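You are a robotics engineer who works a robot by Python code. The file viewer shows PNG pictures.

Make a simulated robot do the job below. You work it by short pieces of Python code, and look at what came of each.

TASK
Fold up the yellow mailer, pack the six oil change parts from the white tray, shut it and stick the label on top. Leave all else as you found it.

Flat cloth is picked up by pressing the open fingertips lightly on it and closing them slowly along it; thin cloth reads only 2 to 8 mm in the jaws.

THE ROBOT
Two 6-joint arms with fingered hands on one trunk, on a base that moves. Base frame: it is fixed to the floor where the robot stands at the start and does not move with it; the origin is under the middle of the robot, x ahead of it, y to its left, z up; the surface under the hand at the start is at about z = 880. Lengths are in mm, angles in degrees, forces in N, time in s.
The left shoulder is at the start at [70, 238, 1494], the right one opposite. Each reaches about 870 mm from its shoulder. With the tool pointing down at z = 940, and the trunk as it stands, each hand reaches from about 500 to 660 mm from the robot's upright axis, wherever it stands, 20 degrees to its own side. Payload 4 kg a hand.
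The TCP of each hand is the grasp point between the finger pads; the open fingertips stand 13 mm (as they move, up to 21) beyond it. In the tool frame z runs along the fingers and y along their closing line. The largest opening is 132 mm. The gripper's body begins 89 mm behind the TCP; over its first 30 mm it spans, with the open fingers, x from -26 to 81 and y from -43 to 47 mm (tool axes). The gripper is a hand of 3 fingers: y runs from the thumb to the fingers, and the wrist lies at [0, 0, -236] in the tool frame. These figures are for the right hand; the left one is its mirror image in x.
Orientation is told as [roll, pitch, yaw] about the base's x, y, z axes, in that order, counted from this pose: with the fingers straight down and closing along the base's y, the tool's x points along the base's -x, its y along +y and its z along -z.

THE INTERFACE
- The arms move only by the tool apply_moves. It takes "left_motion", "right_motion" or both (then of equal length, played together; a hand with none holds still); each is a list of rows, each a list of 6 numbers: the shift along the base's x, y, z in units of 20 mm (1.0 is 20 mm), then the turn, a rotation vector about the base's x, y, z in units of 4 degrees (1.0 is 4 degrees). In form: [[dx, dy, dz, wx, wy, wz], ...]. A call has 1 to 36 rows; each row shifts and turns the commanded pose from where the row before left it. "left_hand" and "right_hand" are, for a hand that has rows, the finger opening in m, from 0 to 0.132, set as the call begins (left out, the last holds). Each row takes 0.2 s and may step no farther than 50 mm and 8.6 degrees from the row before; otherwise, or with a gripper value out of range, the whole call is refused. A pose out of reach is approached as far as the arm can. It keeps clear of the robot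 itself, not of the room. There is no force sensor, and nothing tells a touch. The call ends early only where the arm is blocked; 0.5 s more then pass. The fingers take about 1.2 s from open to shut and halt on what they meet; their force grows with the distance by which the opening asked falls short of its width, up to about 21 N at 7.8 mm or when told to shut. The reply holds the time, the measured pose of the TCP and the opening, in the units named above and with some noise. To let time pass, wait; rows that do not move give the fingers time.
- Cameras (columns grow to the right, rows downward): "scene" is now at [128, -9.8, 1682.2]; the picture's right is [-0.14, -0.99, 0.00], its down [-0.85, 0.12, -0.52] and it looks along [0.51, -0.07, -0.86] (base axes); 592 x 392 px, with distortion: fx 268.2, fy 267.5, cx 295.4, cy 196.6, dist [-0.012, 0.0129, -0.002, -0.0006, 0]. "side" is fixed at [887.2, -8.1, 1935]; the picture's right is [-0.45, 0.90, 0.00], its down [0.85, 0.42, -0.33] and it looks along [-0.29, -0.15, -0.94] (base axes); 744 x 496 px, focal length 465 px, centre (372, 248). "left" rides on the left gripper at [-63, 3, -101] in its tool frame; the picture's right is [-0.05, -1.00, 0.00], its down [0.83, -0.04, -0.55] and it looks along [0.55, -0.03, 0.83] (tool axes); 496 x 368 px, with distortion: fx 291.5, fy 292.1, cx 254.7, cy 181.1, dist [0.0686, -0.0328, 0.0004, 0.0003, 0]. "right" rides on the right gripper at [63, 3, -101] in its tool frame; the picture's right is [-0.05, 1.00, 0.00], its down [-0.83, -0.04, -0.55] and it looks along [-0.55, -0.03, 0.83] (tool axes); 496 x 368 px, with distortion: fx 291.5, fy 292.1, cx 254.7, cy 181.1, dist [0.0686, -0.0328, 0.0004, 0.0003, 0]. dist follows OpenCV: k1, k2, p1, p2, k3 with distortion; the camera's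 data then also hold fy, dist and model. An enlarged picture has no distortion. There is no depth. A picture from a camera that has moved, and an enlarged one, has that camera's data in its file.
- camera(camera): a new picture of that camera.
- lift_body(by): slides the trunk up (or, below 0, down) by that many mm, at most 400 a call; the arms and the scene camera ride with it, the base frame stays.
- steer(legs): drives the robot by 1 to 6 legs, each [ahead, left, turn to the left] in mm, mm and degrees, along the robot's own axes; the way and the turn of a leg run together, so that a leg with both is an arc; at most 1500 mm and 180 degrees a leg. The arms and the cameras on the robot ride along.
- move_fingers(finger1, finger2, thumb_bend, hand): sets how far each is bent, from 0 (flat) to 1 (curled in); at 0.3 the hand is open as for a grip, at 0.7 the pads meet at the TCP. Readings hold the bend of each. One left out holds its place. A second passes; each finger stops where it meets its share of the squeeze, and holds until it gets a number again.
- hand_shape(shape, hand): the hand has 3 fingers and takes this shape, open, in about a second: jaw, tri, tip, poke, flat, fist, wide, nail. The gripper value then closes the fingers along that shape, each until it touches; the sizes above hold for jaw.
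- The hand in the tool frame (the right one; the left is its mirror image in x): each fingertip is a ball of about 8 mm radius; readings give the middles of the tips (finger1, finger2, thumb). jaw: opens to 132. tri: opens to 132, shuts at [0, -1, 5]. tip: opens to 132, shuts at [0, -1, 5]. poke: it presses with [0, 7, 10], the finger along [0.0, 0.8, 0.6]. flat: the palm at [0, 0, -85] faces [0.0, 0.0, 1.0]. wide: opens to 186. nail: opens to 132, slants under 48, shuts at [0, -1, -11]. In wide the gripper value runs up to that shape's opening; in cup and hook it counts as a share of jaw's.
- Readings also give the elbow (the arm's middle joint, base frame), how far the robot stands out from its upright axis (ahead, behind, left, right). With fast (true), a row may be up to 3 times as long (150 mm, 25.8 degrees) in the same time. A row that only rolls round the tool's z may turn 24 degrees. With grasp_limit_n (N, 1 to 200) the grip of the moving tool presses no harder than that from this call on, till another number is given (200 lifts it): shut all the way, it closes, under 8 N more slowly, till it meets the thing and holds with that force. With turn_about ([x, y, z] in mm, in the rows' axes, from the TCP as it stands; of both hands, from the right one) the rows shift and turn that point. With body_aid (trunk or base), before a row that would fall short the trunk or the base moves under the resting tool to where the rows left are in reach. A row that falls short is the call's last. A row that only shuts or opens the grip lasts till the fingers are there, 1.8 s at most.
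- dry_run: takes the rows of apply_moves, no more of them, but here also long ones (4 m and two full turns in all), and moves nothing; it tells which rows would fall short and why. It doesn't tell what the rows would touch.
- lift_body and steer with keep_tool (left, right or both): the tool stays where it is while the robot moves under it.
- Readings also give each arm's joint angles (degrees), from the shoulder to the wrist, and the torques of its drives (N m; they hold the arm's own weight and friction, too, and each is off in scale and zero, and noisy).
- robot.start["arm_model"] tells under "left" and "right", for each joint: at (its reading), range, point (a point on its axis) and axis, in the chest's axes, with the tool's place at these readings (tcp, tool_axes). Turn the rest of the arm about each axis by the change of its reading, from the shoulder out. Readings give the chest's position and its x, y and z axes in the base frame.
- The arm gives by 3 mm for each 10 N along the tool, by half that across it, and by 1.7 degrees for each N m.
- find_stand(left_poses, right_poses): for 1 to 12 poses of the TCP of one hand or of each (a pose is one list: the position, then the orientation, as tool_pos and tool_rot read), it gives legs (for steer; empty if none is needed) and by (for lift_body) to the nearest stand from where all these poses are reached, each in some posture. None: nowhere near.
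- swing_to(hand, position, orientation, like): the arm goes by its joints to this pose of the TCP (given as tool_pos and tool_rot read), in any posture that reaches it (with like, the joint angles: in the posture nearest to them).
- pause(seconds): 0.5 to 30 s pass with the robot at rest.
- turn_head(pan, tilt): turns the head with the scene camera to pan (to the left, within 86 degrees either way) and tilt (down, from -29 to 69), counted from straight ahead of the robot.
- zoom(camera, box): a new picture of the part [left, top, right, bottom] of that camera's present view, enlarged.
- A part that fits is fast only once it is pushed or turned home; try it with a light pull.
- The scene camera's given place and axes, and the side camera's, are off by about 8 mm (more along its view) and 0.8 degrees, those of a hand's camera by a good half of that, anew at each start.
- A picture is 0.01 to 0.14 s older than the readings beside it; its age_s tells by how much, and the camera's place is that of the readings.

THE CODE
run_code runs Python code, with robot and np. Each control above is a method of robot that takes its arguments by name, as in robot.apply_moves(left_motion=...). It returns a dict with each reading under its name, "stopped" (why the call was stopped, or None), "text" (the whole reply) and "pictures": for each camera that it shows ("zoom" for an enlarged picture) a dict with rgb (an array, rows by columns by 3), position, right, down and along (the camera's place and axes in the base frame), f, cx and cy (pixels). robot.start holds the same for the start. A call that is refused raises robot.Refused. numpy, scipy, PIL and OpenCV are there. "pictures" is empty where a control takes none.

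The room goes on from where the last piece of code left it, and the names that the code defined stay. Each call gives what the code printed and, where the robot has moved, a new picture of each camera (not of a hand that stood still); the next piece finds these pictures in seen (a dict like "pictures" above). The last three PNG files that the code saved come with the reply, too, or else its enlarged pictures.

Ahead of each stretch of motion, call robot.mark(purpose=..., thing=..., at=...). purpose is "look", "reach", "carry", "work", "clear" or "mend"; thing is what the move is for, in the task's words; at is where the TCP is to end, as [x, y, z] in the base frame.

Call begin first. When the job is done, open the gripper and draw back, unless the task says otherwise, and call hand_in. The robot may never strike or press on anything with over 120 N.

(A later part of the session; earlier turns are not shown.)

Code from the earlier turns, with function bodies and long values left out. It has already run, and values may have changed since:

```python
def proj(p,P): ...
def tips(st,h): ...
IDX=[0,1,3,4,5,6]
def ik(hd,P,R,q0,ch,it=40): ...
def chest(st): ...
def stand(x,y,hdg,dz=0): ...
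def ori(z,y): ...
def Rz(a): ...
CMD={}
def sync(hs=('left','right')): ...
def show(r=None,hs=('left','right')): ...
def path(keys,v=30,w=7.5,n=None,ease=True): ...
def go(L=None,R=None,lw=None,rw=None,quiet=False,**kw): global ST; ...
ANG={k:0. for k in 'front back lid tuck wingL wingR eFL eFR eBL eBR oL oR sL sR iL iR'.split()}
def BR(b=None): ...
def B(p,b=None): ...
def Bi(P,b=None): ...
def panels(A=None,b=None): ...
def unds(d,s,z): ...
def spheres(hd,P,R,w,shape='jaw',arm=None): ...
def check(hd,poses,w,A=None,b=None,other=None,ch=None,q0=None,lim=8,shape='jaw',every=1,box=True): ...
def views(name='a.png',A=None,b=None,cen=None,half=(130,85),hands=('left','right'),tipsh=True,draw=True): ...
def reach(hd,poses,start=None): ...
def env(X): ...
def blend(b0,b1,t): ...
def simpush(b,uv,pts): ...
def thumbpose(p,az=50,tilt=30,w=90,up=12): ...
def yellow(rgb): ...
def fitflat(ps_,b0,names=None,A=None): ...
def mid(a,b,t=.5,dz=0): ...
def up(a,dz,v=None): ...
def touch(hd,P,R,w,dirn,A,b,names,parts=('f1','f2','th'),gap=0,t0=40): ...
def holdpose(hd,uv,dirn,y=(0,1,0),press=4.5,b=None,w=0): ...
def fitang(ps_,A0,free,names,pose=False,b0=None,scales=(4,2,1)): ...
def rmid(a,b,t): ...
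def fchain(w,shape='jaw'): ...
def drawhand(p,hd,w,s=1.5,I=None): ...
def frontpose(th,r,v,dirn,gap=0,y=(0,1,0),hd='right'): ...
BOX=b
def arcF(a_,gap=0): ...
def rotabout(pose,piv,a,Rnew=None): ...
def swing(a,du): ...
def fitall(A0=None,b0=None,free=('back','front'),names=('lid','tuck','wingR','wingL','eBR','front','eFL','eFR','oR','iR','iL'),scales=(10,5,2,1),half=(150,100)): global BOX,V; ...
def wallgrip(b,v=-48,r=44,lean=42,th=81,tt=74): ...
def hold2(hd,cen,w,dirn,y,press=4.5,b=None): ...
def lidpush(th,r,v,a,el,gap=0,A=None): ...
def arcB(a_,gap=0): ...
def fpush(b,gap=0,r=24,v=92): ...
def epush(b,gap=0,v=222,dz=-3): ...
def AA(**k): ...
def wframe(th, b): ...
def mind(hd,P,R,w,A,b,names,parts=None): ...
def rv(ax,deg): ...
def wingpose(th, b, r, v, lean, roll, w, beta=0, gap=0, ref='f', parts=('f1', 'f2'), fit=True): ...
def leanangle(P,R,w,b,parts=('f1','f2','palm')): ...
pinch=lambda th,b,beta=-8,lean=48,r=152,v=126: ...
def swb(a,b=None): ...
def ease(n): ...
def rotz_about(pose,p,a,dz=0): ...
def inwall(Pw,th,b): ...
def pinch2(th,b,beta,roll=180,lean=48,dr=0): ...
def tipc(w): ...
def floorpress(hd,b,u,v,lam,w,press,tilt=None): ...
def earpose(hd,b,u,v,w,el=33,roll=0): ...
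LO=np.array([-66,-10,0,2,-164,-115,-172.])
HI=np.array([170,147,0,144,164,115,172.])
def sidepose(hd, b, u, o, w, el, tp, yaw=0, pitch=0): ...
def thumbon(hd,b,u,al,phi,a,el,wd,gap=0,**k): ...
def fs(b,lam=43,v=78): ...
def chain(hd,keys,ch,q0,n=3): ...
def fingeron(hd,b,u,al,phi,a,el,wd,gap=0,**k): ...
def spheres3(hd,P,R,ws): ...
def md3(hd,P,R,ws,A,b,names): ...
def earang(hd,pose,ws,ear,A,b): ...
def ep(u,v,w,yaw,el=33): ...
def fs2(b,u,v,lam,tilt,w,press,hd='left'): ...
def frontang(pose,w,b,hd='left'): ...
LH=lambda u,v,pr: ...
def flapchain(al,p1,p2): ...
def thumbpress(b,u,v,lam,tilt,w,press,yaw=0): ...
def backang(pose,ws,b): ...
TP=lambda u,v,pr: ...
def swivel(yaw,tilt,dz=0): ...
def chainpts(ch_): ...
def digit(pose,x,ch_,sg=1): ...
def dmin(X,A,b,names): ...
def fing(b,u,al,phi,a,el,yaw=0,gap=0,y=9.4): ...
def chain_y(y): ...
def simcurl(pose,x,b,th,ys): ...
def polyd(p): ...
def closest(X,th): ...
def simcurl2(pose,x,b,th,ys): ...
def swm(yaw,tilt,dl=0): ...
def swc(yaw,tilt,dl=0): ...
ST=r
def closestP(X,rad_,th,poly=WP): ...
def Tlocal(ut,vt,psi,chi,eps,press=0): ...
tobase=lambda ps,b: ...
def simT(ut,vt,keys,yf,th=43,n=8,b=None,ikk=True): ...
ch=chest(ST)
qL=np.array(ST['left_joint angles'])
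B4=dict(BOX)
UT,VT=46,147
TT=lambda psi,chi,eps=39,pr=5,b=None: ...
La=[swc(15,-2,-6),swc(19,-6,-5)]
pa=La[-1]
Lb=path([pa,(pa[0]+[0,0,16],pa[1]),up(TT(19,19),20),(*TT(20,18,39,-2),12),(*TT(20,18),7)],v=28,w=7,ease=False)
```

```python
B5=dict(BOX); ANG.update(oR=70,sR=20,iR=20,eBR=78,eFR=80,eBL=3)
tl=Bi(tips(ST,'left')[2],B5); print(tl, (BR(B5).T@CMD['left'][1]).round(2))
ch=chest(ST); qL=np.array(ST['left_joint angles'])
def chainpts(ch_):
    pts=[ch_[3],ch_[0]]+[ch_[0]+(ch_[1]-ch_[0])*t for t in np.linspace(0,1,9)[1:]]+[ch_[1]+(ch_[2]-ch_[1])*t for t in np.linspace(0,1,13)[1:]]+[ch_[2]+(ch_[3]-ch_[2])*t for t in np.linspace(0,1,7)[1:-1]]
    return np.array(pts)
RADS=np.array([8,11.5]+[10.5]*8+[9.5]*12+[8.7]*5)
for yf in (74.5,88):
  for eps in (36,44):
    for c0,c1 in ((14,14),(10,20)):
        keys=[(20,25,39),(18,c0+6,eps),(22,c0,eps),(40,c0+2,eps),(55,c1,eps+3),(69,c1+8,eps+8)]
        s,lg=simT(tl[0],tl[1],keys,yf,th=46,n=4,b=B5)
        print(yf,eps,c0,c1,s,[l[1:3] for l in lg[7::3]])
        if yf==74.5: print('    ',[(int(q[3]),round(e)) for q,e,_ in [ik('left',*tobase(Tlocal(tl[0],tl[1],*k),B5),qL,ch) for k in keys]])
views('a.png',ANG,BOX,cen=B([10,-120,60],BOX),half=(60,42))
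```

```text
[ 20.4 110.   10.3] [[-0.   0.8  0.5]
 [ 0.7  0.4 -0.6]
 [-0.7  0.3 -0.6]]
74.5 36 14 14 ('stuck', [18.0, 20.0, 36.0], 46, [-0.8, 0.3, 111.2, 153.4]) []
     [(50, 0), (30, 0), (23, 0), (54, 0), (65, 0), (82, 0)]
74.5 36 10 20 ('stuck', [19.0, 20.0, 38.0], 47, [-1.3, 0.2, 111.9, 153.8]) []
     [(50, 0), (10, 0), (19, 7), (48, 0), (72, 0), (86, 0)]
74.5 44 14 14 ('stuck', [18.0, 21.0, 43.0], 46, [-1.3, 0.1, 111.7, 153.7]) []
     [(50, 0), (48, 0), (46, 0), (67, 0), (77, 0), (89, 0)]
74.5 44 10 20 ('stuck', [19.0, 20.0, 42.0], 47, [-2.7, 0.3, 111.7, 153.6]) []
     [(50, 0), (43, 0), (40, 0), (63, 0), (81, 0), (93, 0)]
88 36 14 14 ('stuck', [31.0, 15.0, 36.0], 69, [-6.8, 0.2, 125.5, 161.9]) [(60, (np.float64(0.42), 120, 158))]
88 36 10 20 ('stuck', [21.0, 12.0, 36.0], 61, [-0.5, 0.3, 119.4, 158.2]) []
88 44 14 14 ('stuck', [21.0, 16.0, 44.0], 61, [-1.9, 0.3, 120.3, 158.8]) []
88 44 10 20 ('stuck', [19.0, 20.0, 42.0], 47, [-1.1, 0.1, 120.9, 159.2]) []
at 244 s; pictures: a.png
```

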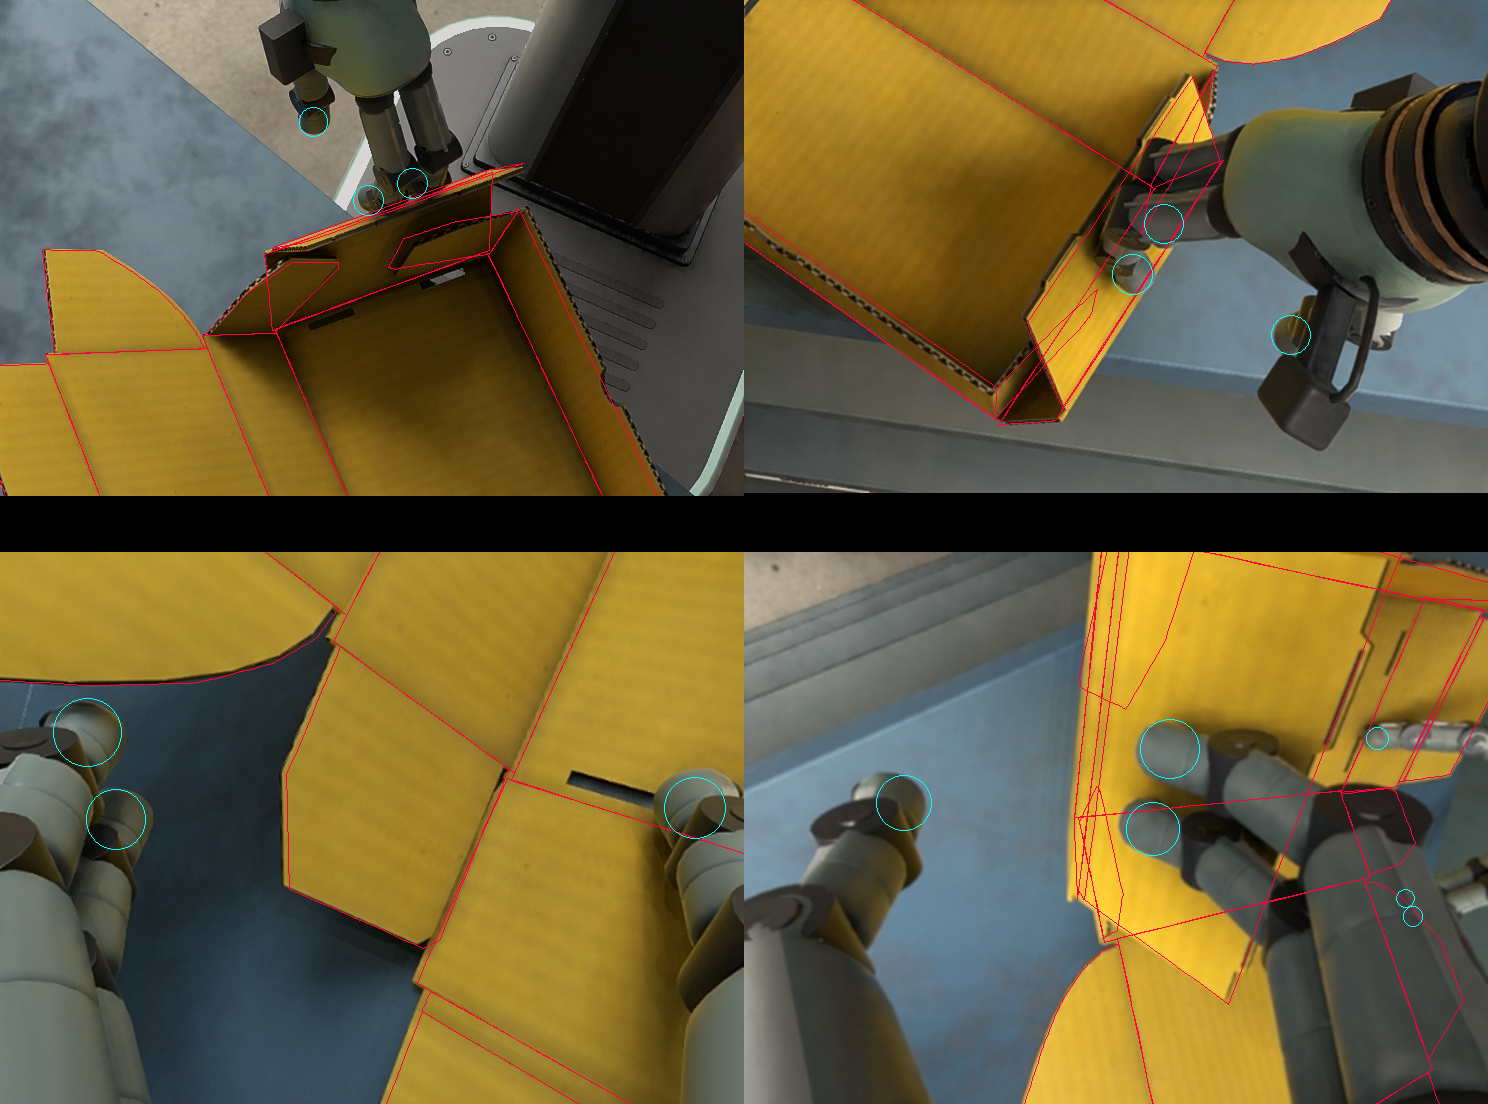

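```python
def fpinch(b,v=75,r=42,lean=47,th=86,hd='left',roll=0):
    t=np.radians(th); sg=1 if hd=='left' else -1
    er=np.array([-np.cos(t),0,np.sin(t)]); ni=np.array([np.sin(t),0,np.cos(t)]); ev=np.array([0,sg,0.])
    z=-(np.cos(np.radians(lean))*er+np.sin(np.radians(lean))*ev); R=ori(z,ni)@Rz(roll)
    P=np.array([-67,0,-1.])+er*r+ev*v-R@np.array([0,0,3.5]); return B(P,b),BR(b)@R
qR=np.array(ST['right_joint angles'])
Tkeys=[(17,14,35),(20,0,35),(40,-2,38),(62,-2,46)]
def margin(hd,ps,ch_,q0):
    q,e,_=ik(hd,*ps,q0,ch_); m=np.delete(np.minimum(q-LO,HI-q),2); m[2]=min(HI[3]-q[3],q[3]-25); return round(m.min()-e)
for hd_,dz in ((-9,-110),(-9,-50),(-13,-80),(-5,-80)):
  ch=stand(170.4,75.6,hd_,dz)
  for (d_,s_,yw) in ((70,320,-18),(70,345,-18),(75,330,-24),(90,320,-20)):
    b={'c':unds(d_,s_,882.8),'yaw':yw}
    s,lg=simT(47,158,Tkeys,74.5,th=46,n=4,b=b)
    Rm_=[margin('right',ps,ch,qR) for ps in (fing(b,-5,58,42,45,50),fing(b,-5,90,60,45,62),fing(b,-5,90,90,42,66),fing(b,-5,90,130,45,70),fing(b,-5,90,178,48,78))]
    print(hd_,dz,(d_,s_,yw),s,'L pinch',margin('left',fpinch(B5),ch,qL),margin('left',fpinch(b),ch,qL),'R',Rm_)
print([l[1:] for l in lg[3:]])
```

```text
-9 -110 (70, 320, -18) ('stuck', [30.0, -1.0, 36.0], 47, [-9.3, 0.1, 139.0, 163.0]) L pinch -11 0 R [23, 5, 3, 4, 3]
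-9 -110 (70, 345, -18) ('stuck', [30.0, -1.0, 36.0], 47, [-9.3, 0.1, 139.0, 163.0]) L pinch -11 -50 R [24, 9, 6, 7, 8]
-9 -110 (75, 330, -24) ('stuck', [30.0, -1.0, 36.0], 47, [-9.3, 0.1, 139.0, 163.0]) L pinch -11 -4 R [19, 9, 6, 6, 5]
-9 -110 (90, 320, -20) ('stuck', [30.0, -1.0, 36.0], 47, [-9.3, 0.1, 139.0, 163.0]) L pinch -11 1 R [24, 6, 4, 5, 4]
-9 -50 (70, 320, -18) ('stuck', [30.0, -1.0, 36.0], 47, [-9.3, 0.1, 139.0, 163.0]) L pinch 5 2 R [31, 14, 9, 5, 5]
-9 -50 (70, 345, -18) ('stuck', [30.0, -1.0, 36.0], 47, [-9.3, 0.1, 139.0, 163.0]) L pinch 5 -25 R [33, 17, 15, 11, 10]
-9 -50 (75, 330, -24) ('stuck', [30.0, -1.0, 36.0], 47, [-9.3, 0.1, 139.0, 163.0]) L pinch 5 2 R [28, 18, 10, 7, 6]
-9 -50 (90, 320, -20) ('stuck', [30.0, -1.0, 36.0], 47, [-9.3, 0.1, 139.0, 163.0]) L pinch 5 3 R [33, 15, 9, 6, 5]
-13 -80 (70, 320, -18) ('stuck', [30.0, -1.0, 36.0], 47, [-9.3, 0.1, 139.0, 163.0]) L pinch 4 6 R [28, 5, 1, -14, -15]
-13 -80 (70, 345, -18) ('stuck', [30.0, -1.0, 36.0], 47, [-9.3, 0.1, 139.0, 163.0]) L pinch 4 1 R [31, 7, 7, 5, 4]
-13 -80 (75, 330, -24) ('stuck', [30.0, -1.0, 36.0], 47, [-9.3, 0.1, 139.0, 163.0]) L pinch 4 6 R [25, 9, 3, -2, -3]
-13 -80 (90, 320, -20) ('stuck', [30.0, -1.0, 36.0], 47, [-9.3, 0.1, 139.0, 163.0]) L pinch 4 7 R [28, 6, 2, -8, -9]
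-5 -80 (70, 320, -18) ('stuck', [30.0, -1.0, 36.0], 47, [-9.3, 0.1, 139.0, 163.0]) L pinch -2 -31 R [25, 16, 12, 11, 10]
-5 -80 (70, 345, -18) ('stuck', [30.0, -1.0, 36.0], 47, [-9.3, 0.1, 139.0, 163.0]) L pinch -2 -78 R [27, 19, 16, 16, 16]
-5 -80 (75, 330, -24) ('stuck', [30.0, -1.0, 36.0], 47, [-9.3, 0.1, 139.0, 163.0]) L pinch -2 -38 R [21, 16, 16, 13, 12]
-5 -80 (90, 320, -20) ('stuck', [30.0, -1.0, 36.0], 47, [-9.3, 0.1, 139.0, 163.0]) L pinch -2 -27 R [26, 16, 13, 12, 11]
[(46, None, 13, 6), (47, (np.float64(0.68), 136, 163), 13, 6)]
at 244 s; pictures: none, as the robot has not moved
```

```python
import inspect
from PIL import Image
ims=[]
for c in ['side','scene','left','right']:
    r=robot.camera(camera=c); ims.append(r['pictures'][c]['rgb'])
W=Image.new('RGB',(744+592,496+392))
W.paste(Image.fromarray(ims[0]),(0,0));W.paste(Image.fromarray(ims[1]),(744,0));W.paste(Image.fromarray(ims[2]),(0,496));W.paste(Image.fromarray(ims[3]),(744,496))
W.save('all.png')
views('a.png',draw=False,tipsh=False,half=(200,140))
```

```text
at 244 s; pictures: all.png, a.png
```

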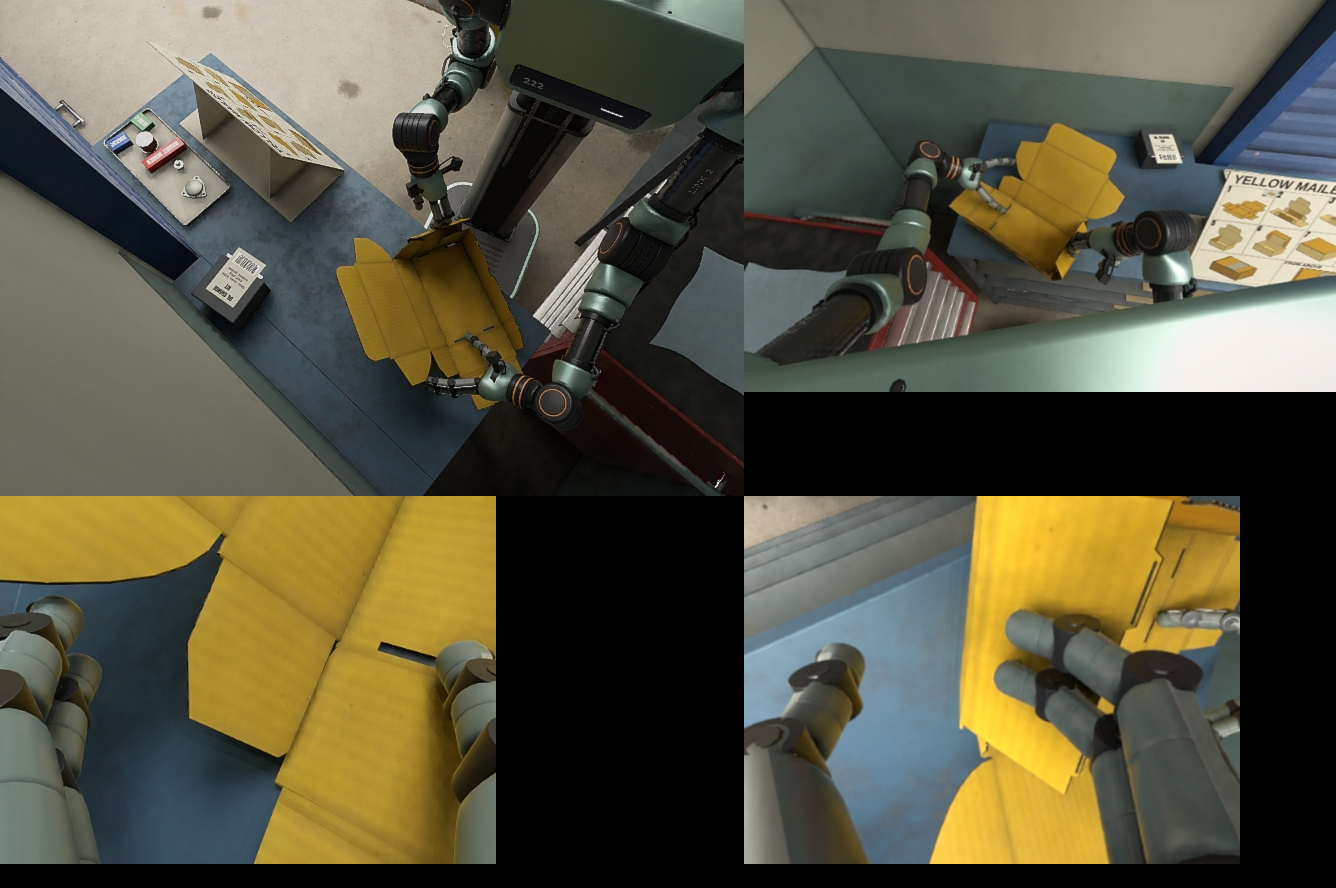

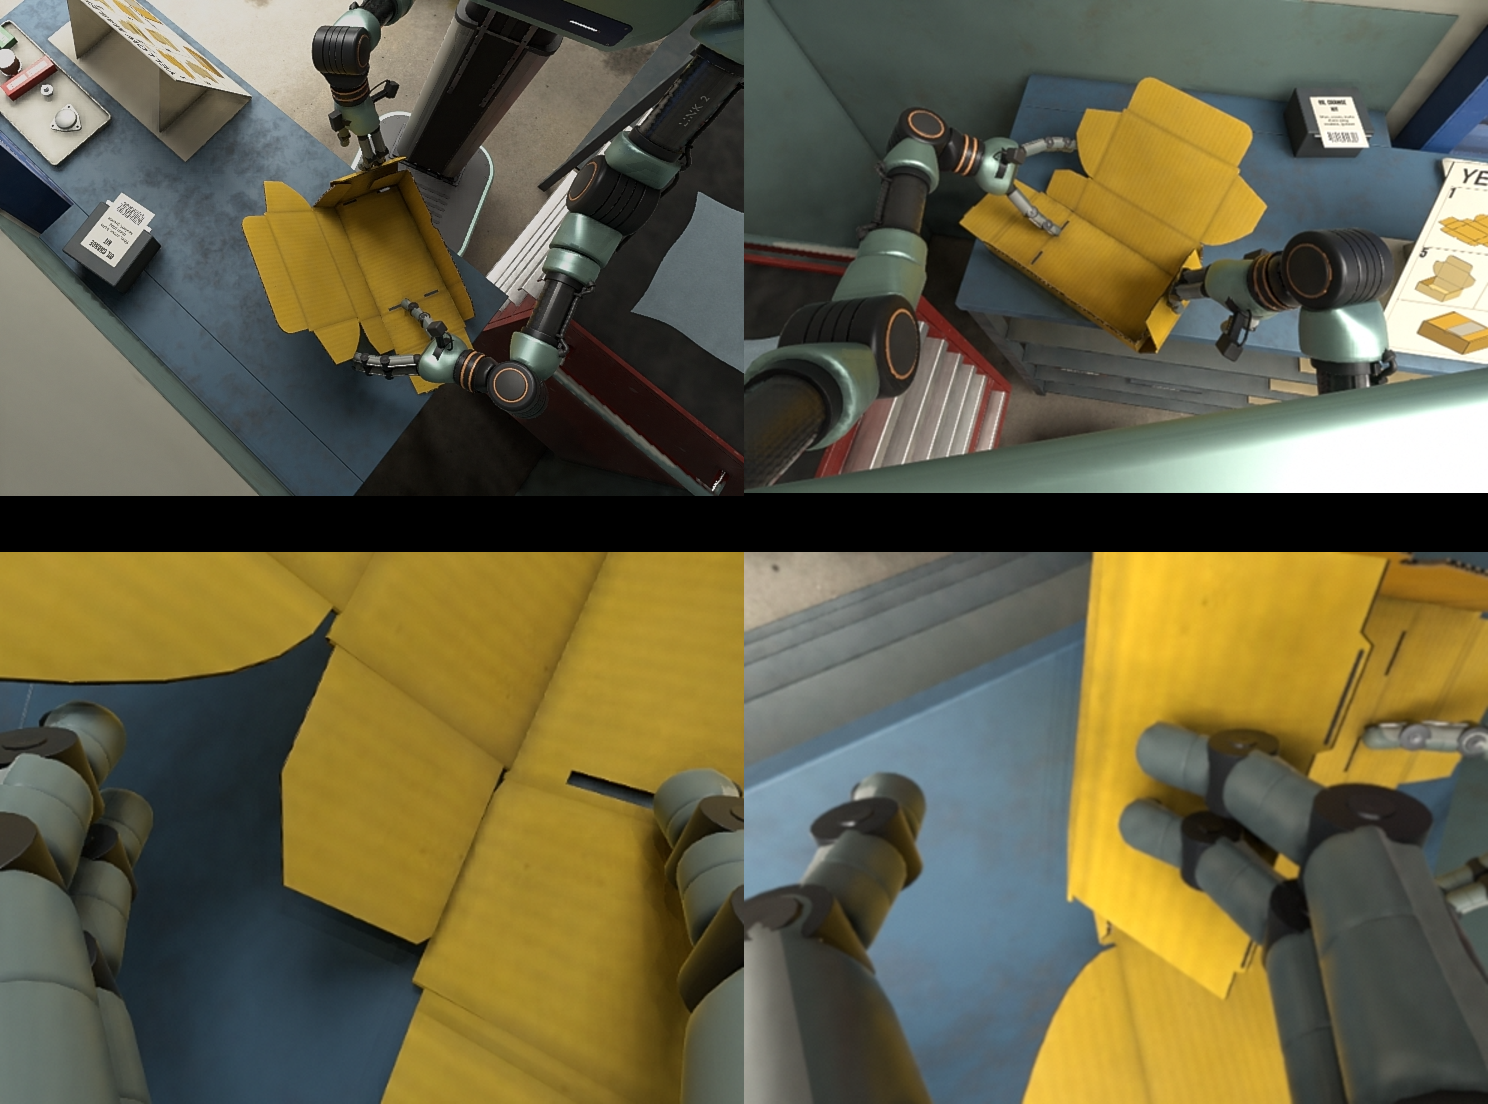

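```python
def T2(b,ut,vt,el,psi,rho,yt,press=0,hd='left'):
    sg=1 if hd=='left' else -1
    z=np.array([0,-sg*np.cos(np.radians(el)),-np.sin(np.radians(el))])
    R0=Rz(-sg*psi)@ori(z,np.array([1.,0,0]))@Rz(sg*rho)
    return B(np.array([ut,sg*vt,9.5-press])-R0@np.array([0,-yt,4.5]),b),BR(b)@R0
b0=dict(c=np.zeros(3),yaw=0)
P,R=T2(b0,35,105,18,0,20,33); print(P,R.round(2), P+R@[12,60,4.5],P+R@[-12,60,4.5],P+R@[0,0,-236])
def mkbox(d,s,yaw): 
    c=unds(d,s,882.8); return dict(c=np.array(c,float),yaw=yaw)
def envmin(hd,ps,ch_,q0,w=100,skip=('table',)):
    q,e,pts=ik(hd,*ps,q0,ch_); N,X,r=spheres(hd,*ps,w,'jaw',pts); D=env(X)
    o=min(((d-r).min(),k,N[(d-r).argmin()]) for k,d in D.items() if k not in skip)
    m=np.delete(np.minimum(q-LO,HI-q),2); m[2]=min(HI[3]-q[3],q[3]-20)
    return round(m.min()-e),round(o[0]),o[1],o[2],q
qL=np.array(ST['left_joint angles']);qR=np.array(ST['right_joint angles'])
res=[]
for (x,y,h) in [(170.4,75.6,0.1),(170.4,75.6,-9),(170.4,75.6,-16)]:
  for dz in(-50,-110,-170,-230):
    ch_=stand(x,y,h,dz)
    for d in(75,100):
      for s in(280,320,350):
        for yaw in(-24,-16,-8,0):
            b=mkbox(d,s,yaw)
            mL=envmin('left',T2(b,35,108,20,0,20,33),ch_,qL)
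            Rs=[fing(b,5,69,43,45,60),fing(b,5,90,60,45,65),fing(b,5,90,130,45,78)]
            mR=[envmin('right',p,ch_,qR) for p in Rs]
            res.append((min(mL[0],min(m[0] for m in mR)),h,dz,d,s,yaw,mL[:4],[m[0] for m in mR],min(m[1:3] for m in mR)))
res.sort(key=lambda r:-r[0])
for r in res[:40]: print(r)
print()
for r in [r for r in res if r[1]==0.1][:15]: print(r)
```

```text
[ 66.  105.8  21.6] [[ 0.3  0.9  0. ]
 [ 0.3 -0.1 -0.9]
 [-0.9  0.3 -0.3]] [126.5  98.7  29. ] [118.3  91.7  50.5] [ 66.  330.2  94.6]
(7, -9, -50, 100, 350, -8, (10, 60, 'chest', 'fore'), [15, 9, 7], (11, 'sign'))
(6, 0.1, -50, 75, 320, -8, (6, 36, 'chest', 'fore'), [29, 18, 13], (37, 'sign'))
(6, 0.1, -50, 75, 320, 0, (6, 7, 'chest', 'wrist'), [23, 13, 12], (29, 'sign'))
(6, 0.1, -50, 100, 280, 0, (10, 7, 'chest', 'fore'), [16, 9, 6], (56, 'sign'))
(6, 0.1, -50, 100, 320, 0, (6, 20, 'chest', 'fore'), [21, 13, 12], (27, 'sign'))
(6, -9, -50, 75, 350, -8, (10, 48, 'chest', 'fore'), [17, 9, 6], (24, 'sign'))
(6, -9, -50, 100, 350, 0, (10, 38, 'chest', 'fore'), [9, 6, 7], (10, 'sign'))
(5, -9, -50, 75, 350, -16, (9, 79, 'chest', 'fore'), [25, 13, 5], (45, 'sign'))
(5, -9, -50, 75, 350, 0, (11, 29, 'chest', 'wrist'), [10, 5, 6], (11, 'sign'))
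(4, 0.1, -50, 75, 280, -8, (9, 27, 'chest', 'fore'), [25, 13, 4], (65, 'sign'))
(4, 0.1, -50, 75, 280, 0, (11, -8, 'chest', 'fore'), [17, 9, 4], (61, 'sign'))
(4, 0.1, -110, 75, 320, -16, (4, 54, 'chest', 'fore'), [16, 14, 5], (60, 'sign'))
(4, 0.1, -110, 100, 320, -8, (5, 35, 'chest', 'fore'), [27, 11, 4], (26, 'sign'))
(3, 0.1, -50, 75, 350, -8, (3, 52, 'chest', 'fore'), [31, 24, 16], (24, 'sign'))
(3, 0.1, -50, 75, 350, 0, (3, 29, 'chest', 'wrist'), [28, 18, 14], (11, 'sign'))
(3, 0.1, -50, 100, 350, 0, (3, 41, 'chest', 'fore'), [24, 16, 14], (10, 'sign'))
(3, 0.1, -110, 75, 320, -8, (5, 23, 'chest', 'fore'), [22, 12, 3], (37, 'sign'))
(3, 0.1, -110, 100, 280, -8, (9, 22, 'chest', 'fore'), [20, 4, 3], (56, 'sign'))
(3, 0.1, -110, 100, 320, -16, (3, 75, 'chest', 'fore'), [20, 16, 5], (42, 'sign'))
(3, -9, -110, 75, 350, -24, (7, 90, 'chest', 'fore'), [16, 8, 3], (61, 'sign'))
(2, 0.1, -110, 75, 280, -8, (9, 4, 'chest', 'fore'), [21, 4, 2], (65, 'sign'))
(2, 0.1, -110, 75, 320, 0, (6, 6, 'chest', 'fore'), [22, 7, 2], (29, 'sign'))
(2, 0.1, -110, 75, 350, -8, (2, 45, 'chest', 'fore'), [23, 19, 6], (24, 'sign'))
(2, 0.1, -110, 75, 350, 0, (2, 29, 'chest', 'wrist'), [30, 13, 4], (11, 'sign'))
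(2, 0.1, -110, 100, 320, 0, (5, 15, 'chest', 'fore'), [18, 6, 2], (21, 'sign'))
(2, 0.1, -110, 100, 350, 0, (2, 38, 'chest', 'fore'), [24, 11, 4], (10, 'sign'))
(2, -9, -110, 75, 350, -16, (9, 62, 'chest', 'fore'), [22, 5, 2], (45, 'sign'))
(2, -9, -110, 100, 350, -24, (2, 115, 'chest', 'fore'), [20, 7, 4], (50, 'sign'))
(2, -9, -110, 100, 350, -16, (9, 73, 'chest', 'fore'), [19, 4, 2], (31, 'sign'))
(1, 0.1, -110, 75, 280, -16, (8, 41, 'chest', 'fore'), [15, 7, 1], (82, 'sign'))
(1, 0.1, -110, 75, 350, -16, (1, 70, 'chest', 'fore'), [4, 15, 8], (45, 'sign'))
(1, 0.1, -110, 100, 280, 0, (10, -3, 'chest', 'fore'), [11, 1, 2], (50, 'sign'))
(1, 0.1, -110, 100, 350, -16, (1, 87, 'chest', 'fore'), [22, 19, 8], (31, 'sign'))
(1, 0.1, -110, 100, 350, -8, (1, 54, 'chest', 'fore'), [28, 18, 6], (11, 'sign'))
(1, -9, -50, 100, 320, -8, (13, 45, 'chest', 'fore'), [13, 8, 1], (26, 'sign'))
(1, -9, -50, 100, 320, 0, (14, 17, 'chest', 'fore'), [8, 5, 1], (28, 'sign'))
(1, -9, -110, 75, 350, -8, (10, 38, 'chest', 'fore'), [13, 1, 1], (24, 'sign'))
(1, -9, -110, 100, 350, -8, (10, 48, 'chest', 'fore'), [10, 1, 1], (11, 'sign'))
(0, 0.1, -110, 75, 280, 0, (11, -18, 'chest', 'fore'), [13, 0, 1], (58, 'sign'))
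(-2, -9, -50, 75, 320, 0, (14, 7, 'chest', 'fore'), [8, 4, -2], (29, 'sign'))

(6, 0.1, -50, 75, 320, -8, (6, 36, 'chest', 'fore'), [29, 18, 13], (37, 'sign'))
(6, 0.1, -50, 75, 320, 0, (6, 7, 'chest', 'wrist'), [23, 13, 12], (29, 'sign'))
(6, 0.1, -50, 100, 280, 0, (10, 7, 'chest', 'fore'), [16, 9, 6], (56, 'sign'))
(6, 0.1, -50, 100, 320, 0, (6, 20, 'chest', 'fore'), [21, 13, 12], (27, 'sign'))
(4, 0.1, -50, 75, 280, -8, (9, 27, 'chest', 'fore'), [25, 13, 4], (65, 'sign'))
(4, 0.1, -50, 75, 280, 0, (11, -8, 'chest', 'fore'), [17, 9, 4], (61, 'sign'))
(4, 0.1, -110, 75, 320, -16, (4, 54, 'chest', 'fore'), [16, 14, 5], (60, 'sign'))
(4, 0.1, -110, 100, 320, -8, (5, 35, 'chest', 'fore'), [27, 11, 4], (26, 'sign'))
(3, 0.1, -50, 75, 350, -8, (3, 52, 'chest', 'fore'), [31, 24, 16], (24, 'sign'))
(3, 0.1, -50, 75, 350, 0, (3, 29, 'chest', 'wrist'), [28, 18, 14], (11, 'sign'))
(3, 0.1, -50, 100, 350, 0, (3, 41, 'chest', 'fore'), [24, 16, 14], (10, 'sign'))
(3, 0.1, -110, 75, 320, -8, (5, 23, 'chest', 'fore'), [22, 12, 3], (37, 'sign'))
(3, 0.1, -110, 100, 280, -8, (9, 22, 'chest', 'fore'), [20, 4, 3], (56, 'sign'))
(3, 0.1, -110, 100, 320, -16, (3, 75, 'chest', 'fore'), [20, 16, 5], (42, 'sign'))
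(2, 0.1, -110, 75, 280, -8, (9, 4, 'chest', 'fore'), [21, 4, 2], (65, 'sign'))
at 244 s; pictures: none, as the robot has not moved
```

```python
def flappinch(b,u,al,phi,a,el,yaw=0):
    H0,H1,H2,d,n=flapchain(al,phi,0); p=H2+d*a
    return sidepose('right',b,u,p[0],p[1],el,(0,0,4),yaw=yaw)
np.set_printoptions(precision=1,suppress=True,linewidth=160)
for dz in(-40,-60,-80):
    ch_=stand(170.4,75.6,0.1,dz)
    print('dz',dz,'L now',envmin('left',CMD['left'],ch_,qL)[0],'R pinch now',[envmin('right',flappinch(BOX,0,69,40,48,el),ch_,qR)[0] for el in(55,60,65,70)])
    for d,s,yaw in[(75,310,-12),(85,310,-12),(85,300,-10),(75,320,-14),(90,315,-10)]:
        b=mkbox(d,s,yaw)
        o=[envmin('left',T2(b,35,108,el,psi,20,33),ch_,qL) for el,psi in((20,0),(15,0),(20,-10),(20,10))]
        Rs=[flappinch(b,0,69,40,48,62),fing(b,5,69,43,45,60),fing(b,5,90,60,45,65),fing(b,5,90,130,45,78)]
        mR=[envmin('right',p,ch_,qR) for p in Rs]
        print('  ',d,s,yaw,[x[:2] for x in o],o[0][4][IDX].round(),[m[0] for m in mR],min(m[1] for m in mR),mR[-1][4][IDX].round())
```

```text
dz -40 L now -16 R pinch now [1, -29, -68, -114]
   75 310 -12 [(-9, 58), (-24, 45), (7, 22), (-35, 84)] [ 33.  -4.  20.  65. -84. -56.] [25, 28, 20, 10] 53 [-10.   0. 111.  12. -99. -76.]
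   85 310 -12 [(-17, 65), (-30, 51), (7, 30), (-41, 89)] [ 34.  -4.  19.  65. -84. -56.] [26, 29, 20, 11] 46 [ -8.   1. 110.  13. -99. -75.]
   85 300 -10 [(-10, 54), (-24, 41), (8, 17), (-35, 80)] [ 34.  -3.  20.  67. -83. -56.] [26, 30, 17, 9] 49 [ -7.  -1. 109.  11. -99. -78.]
   75 320 -14 [(-16, 69), (-30, 56), (6, 36), (-41, 94)] [ 34.  -5.  19.  63. -84. -56.] [24, 26, 23, 13] 53 [-11.   3. 112.  14. -98. -73.]
   90 315 -10 [(-12, 62), (-25, 48), (6, 27), (-36, 86)] [ 34.  -4.  19.  66. -82. -56.] [28, 32, 19, 13] 36 [ -7.   3. 108.  15. -99. -77.]
dz -60 L now 7 R pinch now [0, -38, -82, -134]
   75 310 -12 [(5, 47), (-6, 45), (7, 19), (-22, 85)] [ 32.  -4.  25.  65. -86. -53.] [22, 25, 18, 10] 53 [ -10.    1.  115.   13. -102.  -75.]
   85 310 -12 [(-18, 60), (-16, 53), (6, 27), (-29, 90)] [ 43.  -4.   4.  67. -81. -62.] [24, 26, 17, 11] 46 [  -8.    1.  113.   13. -102.  -75.]
   85 300 -10 [(5, 43), (-6, 41), (8, 14), (-23, 81)] [ 32.  -3.  25.  67. -85. -53.] [25, 28, 15, 9] 49 [  -7.   -1.  112.   11. -103.  -77.]
   75 320 -14 [(-13, 63), (-16, 57), (5, 33), (-28, 94)] [ 41.  -5.   9.  65. -83. -60.] [21, 24, 21, 13] 53 [ -11.    3.  116.   15. -101.  -72.]
   90 315 -10 [(3, 52), (-8, 48), (6, 24), (-24, 87)] [ 33.  -4.  23.  66. -83. -53.] [26, 29, 17, 13] 36 [  -7.    3.  112.   15. -102.  -76.]
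dz -80 L now 7 R pinch now [-6, -49, -98, -163]
   75 310 -12 [(6, 38), (5, 32), (6, 17), (-10, 83)] [ 26.  -4.  39.  64. -89. -46.] [19, 22, 15, 9] 53 [  -9.    1.  118.   13. -106.  -74.]
   85 310 -12 [(6, 47), (-12, 46), (6, 22), (-17, 89)] [ 30.  -4.  33.  64. -88. -48.] [21, 24, 15, 9] 46 [  -7.    1.  116.   14. -106.  -74.]
   85 300 -10 [(7, 33), (4, 28), (7, 11), (-10, 79)] [ 27.  -3.  39.  66. -88. -45.] [22, 25, 12, 8] 49 [  -6.   -1.  115.   11. -106.  -77.]
   75 320 -14 [(4, 53), (-18, 51), (5, 29), (-16, 93)] [ 30.  -6.  33.  63. -89. -48.] [18, 21, 19, 10] 53 [ -10.    3.  119.   15. -105.  -71.]
   90 315 -10 [(5, 42), (2, 37), (6, 22), (-12, 86)] [ 27.  -5.  38.  65. -87. -45.] [23, 26, 15, 9] 36 [  -6.    3.  114.   15. -106.  -75.]
at 244 s; pictures: none, as the robot has not moved
```

```python
def flappinch(b,u,al,phi,a,el,yaw=0,pitch=0):
    H0,H1,H2,d,n=flapchain(al,phi,0); p=H2+d*a
    return sidepose('right',b,u,p[0],p[1],el,(0,0,4),yaw=yaw,pitch=pitch)
BT=mkbox(80,305,-11); print(BT)
A=AA(oR=66,sR=20,iR=20)
for dz in(-60,-80,-110):
  ch_=stand(170.4,75.6,0.1,dz)
  for u in(0,25):
    for pitch in(0,15,25,35):
        print(dz,u,pitch,[(el,envmin('right',flappinch(BOX,u,66,40,48,el,0,pitch),ch_,qR)[0],envmin('right',flappinch(BT,u,66,40,48,el,0,pitch),ch_,qR)[:2]) for el in(55,62,70)], mind('right',*flappinch(BOX,u,66,40,48,62,0,pitch),60,A,BOX,['wingR','lid','eBR','back']))
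P,R=flappinch(b0,0,66,40,48,62,0,25);print(P-236*R[:,2])
```

```text
{'c': array([558.7, -35.2, 882.8]), 'yaw': -11}
-60 0 0 [(55, 3, (27, 44)), (62, -43, (24, 68)), (70, -120, (16, 98))] (58.1, 'eBR', 'thtip', 22)
-60 0 15 [(55, 11, (19, 21)), (62, 12, (11, 50)), (70, 4, (1, 79))] (61.3, 'eBR', 'thtip', 22)
-60 0 25 [(55, 17, (9, 13)), (62, 17, (2, 39)), (70, 5, (-37, 67))] (59.9, 'eBR', 'f2tip', 11)
-60 0 35 [(55, 23, (0, 9)), (62, 18, (-33, 30)), (70, 6, (-74, 59))] (56.6, 'eBR', 'f2tip', 11)
-60 25 0 [(55, 8, (31, 31)), (62, 2, (25, 59)), (70, -53, (15, 90))] (44.5, 'eBR', 'thtip', 22)
-60 25 15 [(55, 14, (16, 20)), (62, 14, (9, 45)), (70, 7, (0, 73))] (47.2, 'eBR', 'thtip', 22)
-60 25 25 [(55, 20, (7, 13)), (62, 20, (0, 35)), (70, 7, (-40, 64))] (48.9, 'eBR', 'f2tip', 11)
-60 25 35 [(55, 27, (-7, 7)), (62, 19, (-38, 33)), (70, 7, (-74, 62))] (45.7, 'eBR', 'f2tip', 11)
-80 0 0 [(55, 1, (24, 44)), (62, -54, (21, 68)), (70, -144, (15, 98))] (58.1, 'eBR', 'thtip', 22)
-80 0 15 [(55, 8, (19, 21)), (62, 9, (10, 49)), (70, 2, (-4, 77))] (61.3, 'eBR', 'thtip', 22)
-80 0 25 [(55, 14, (8, 11)), (62, 14, (0, 37)), (70, 2, (-48, 63))] (59.9, 'eBR', 'f2tip', 11)
-80 0 35 [(55, 20, (-4, 6)), (62, 17, (-41, 27)), (70, 4, (-85, 56))] (56.6, 'eBR', 'f2tip', 11)
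-80 25 0 [(55, 5, (28, 31)), (62, 1, (25, 59)), (70, -64, (13, 90))] (44.5, 'eBR', 'thtip', 22)
-80 25 15 [(55, 11, (15, 18)), (62, 11, (7, 43)), (70, 3, (-10, 70))] (47.2, 'eBR', 'thtip', 22)
-80 25 25 [(55, 17, (6, 10)), (62, 18, (-8, 32)), (70, 4, (-52, 61))] (48.9, 'eBR', 'f2tip', 11)
-80 25 35 [(55, 24, (-14, 5)), (62, 18, (-48, 30)), (70, 5, (-87, 58))] (45.7, 'eBR', 'f2tip', 11)
-110 0 0 [(55, -17, (20, 44)), (62, -71, (18, 68)), (70, -174, (12, 98))] (58.1, 'eBR', 'thtip', 22)
-110 0 15 [(55, 4, (19, 21)), (62, 5, (9, 46)), (70, -23, (-18, 74))] (61.3, 'eBR', 'thtip', 22)
-110 0 25 [(55, 9, (7, 9)), (62, 10, (-8, 33)), (70, -13, (-63, 58))] (59.9, 'eBR', 'f2tip', 11)
-110 0 35 [(55, 16, (-10, 2)), (62, 15, (-52, 23)), (70, 1, (-101, 52))] (56.6, 'eBR', 'f2tip', 11)
-110 25 0 [(55, 0, (25, 31)), (62, -1, (22, 59)), (70, -84, (10, 88))] (44.5, 'eBR', 'thtip', 22)
-110 25 15 [(55, 7, (15, 15)), (62, 7, (5, 40)), (70, -12, (-27, 65))] (47.2, 'eBR', 'thtip', 22)
-110 25 25 [(55, 12, (4, 6)), (62, 14, (-19, 27)), (70, 0, (-69, 57))] (48.9, 'eBR', 'f2tip', 11)
-110 25 35 [(55, 19, (-22, 2)), (62, 17, (-60, 27)), (70, 2, (-104, 51))] (45.7, 'eBR', 'f2tip', 11)
[  89.6 -241.9  307.4]
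at 244 s; pictures: none, as the robot has not moved
```

```python
robot.mark(purpose='mend',thing='yellow mailer (right side flap, to set the box straight)',at=[481,-57,1036])
r=robot.lift_body(by=48,keep_tool='left');ST=r;sync(('right',));show()
print(Bi(tips(ST,'right')),Bi(tips(ST,'left')))
V=views('a.png',A=AA(oR=68,sR=20,iR=20),cen=B([0,-90,60]),half=(80,55))
```

```text
t 245.5 stopped None base [170.4, 75.6, 0.1] chest z 1430.9
left [733.3  94.3 919.5] err [ 0.9 -0.8  4.1] [ 0.4  1.7 -0.4] w 131.2 q [ 37.6  -3.4  32.2  52.  -79.2 -40.1] 
    tq [9.86, 1.96, 2.54, -1.92, 1.35, -0.85] tips [[-12.4, 73.8, 5.4], [11.4, 74.0, 4.9], [0.0, -75.5, 4.1]]
right [ 480.5  -58.1 1034.3] err [0. 0. 0.] [0. 0. 0.] w 63.8 q [ -25.3   -4.8  142.5   19.6 -103.3  -55.4] 
    tq [1.61, -0.92, 6.92, 0.37, 0.13, 0.04] tips [[12.3, 8.2, 5.5], [-12.4, 9.4, 5.6], [0.2, -67.8, 4.0]]
[[ -12.2 -135.2  150.2]
 [  11.6 -128.6  150.7]
 [  15.  -199.4  117.6]] [[149.4 159.5  65.8]
 [148.3 175.9  48.6]
 [ 19.4 109.4  10.6]]
at 246 s; pictures: scene, right, side, a.png
```

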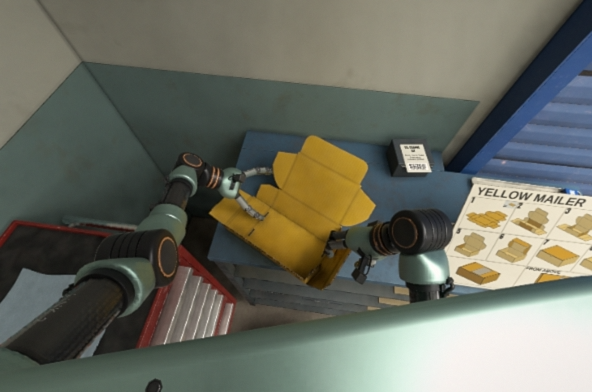

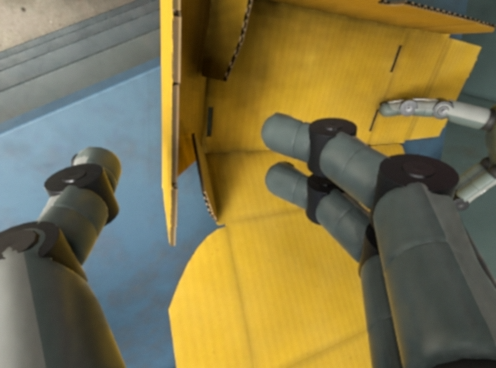

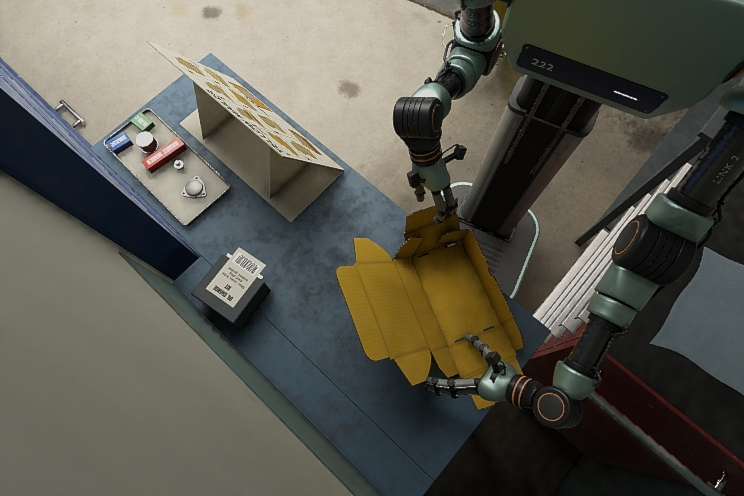

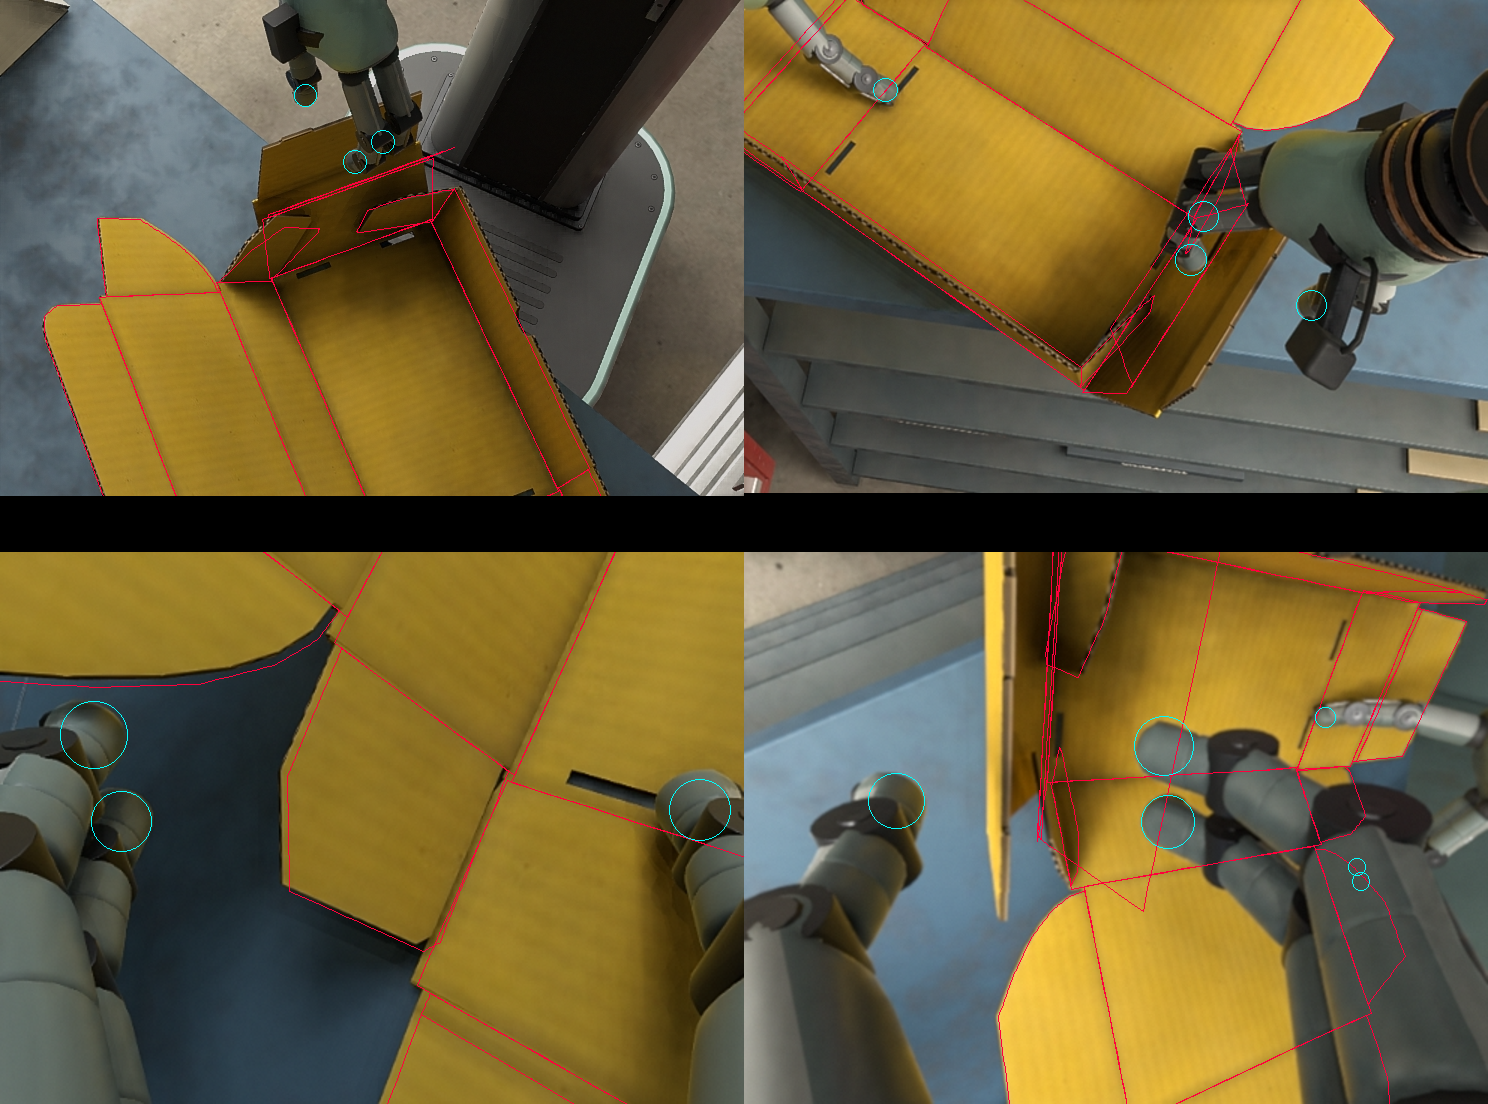

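```python
def cornerpx(A,nm,idx,cam):
    (o,R),poly=panels(A,BOX)[nm]; return np.array([proj(V[cam],o+R@np.array([*poly[i],0.])) for i in idx])
def sc(cam): return 744/V[cam]['rgb'].shape[1]
# observed: inner wall top corners (back corner in side & right cams, front corner in scene), fold corners
obs=[('side','iR',(261,148)),('right','iR',(1003-744,918-552)),('scene','iR',(1200-744,392)),('scene','oR',(1158-744,414)),('side','oR',(254,210))]
from scipy.optimize import least_squares
def resid(x,verbose=False):
    A=AA(oR=x[0],sR=x[1]/2,iR=x[1]/2); out=[]
    for cam,nm,px in obs:
        p=(cornerpx(A,nm,[1,2],cam)+.5)*sc(cam); d=p-np.array(px); i=np.argmin(np.linalg.norm(d,axis=1)); out+=list(d[i])
    return out
s=least_squares(resid,[55,20],loss='soft_l1',f_scale=4);print(s.x,np.round(s.fun))
ANG.update(oR=s.x[0],sR=s.x[1]/2,iR=s.x[1]/2,eBR=66,eFR=78)
V=views('a.png',cen=B([0,-90,60]),half=(80,55))
```

```text
[49.7 31.9] [-0. -1. -1.  6. -5. -0. -4.  4. -2. -7.]
at 246 s; pictures: a.png
```

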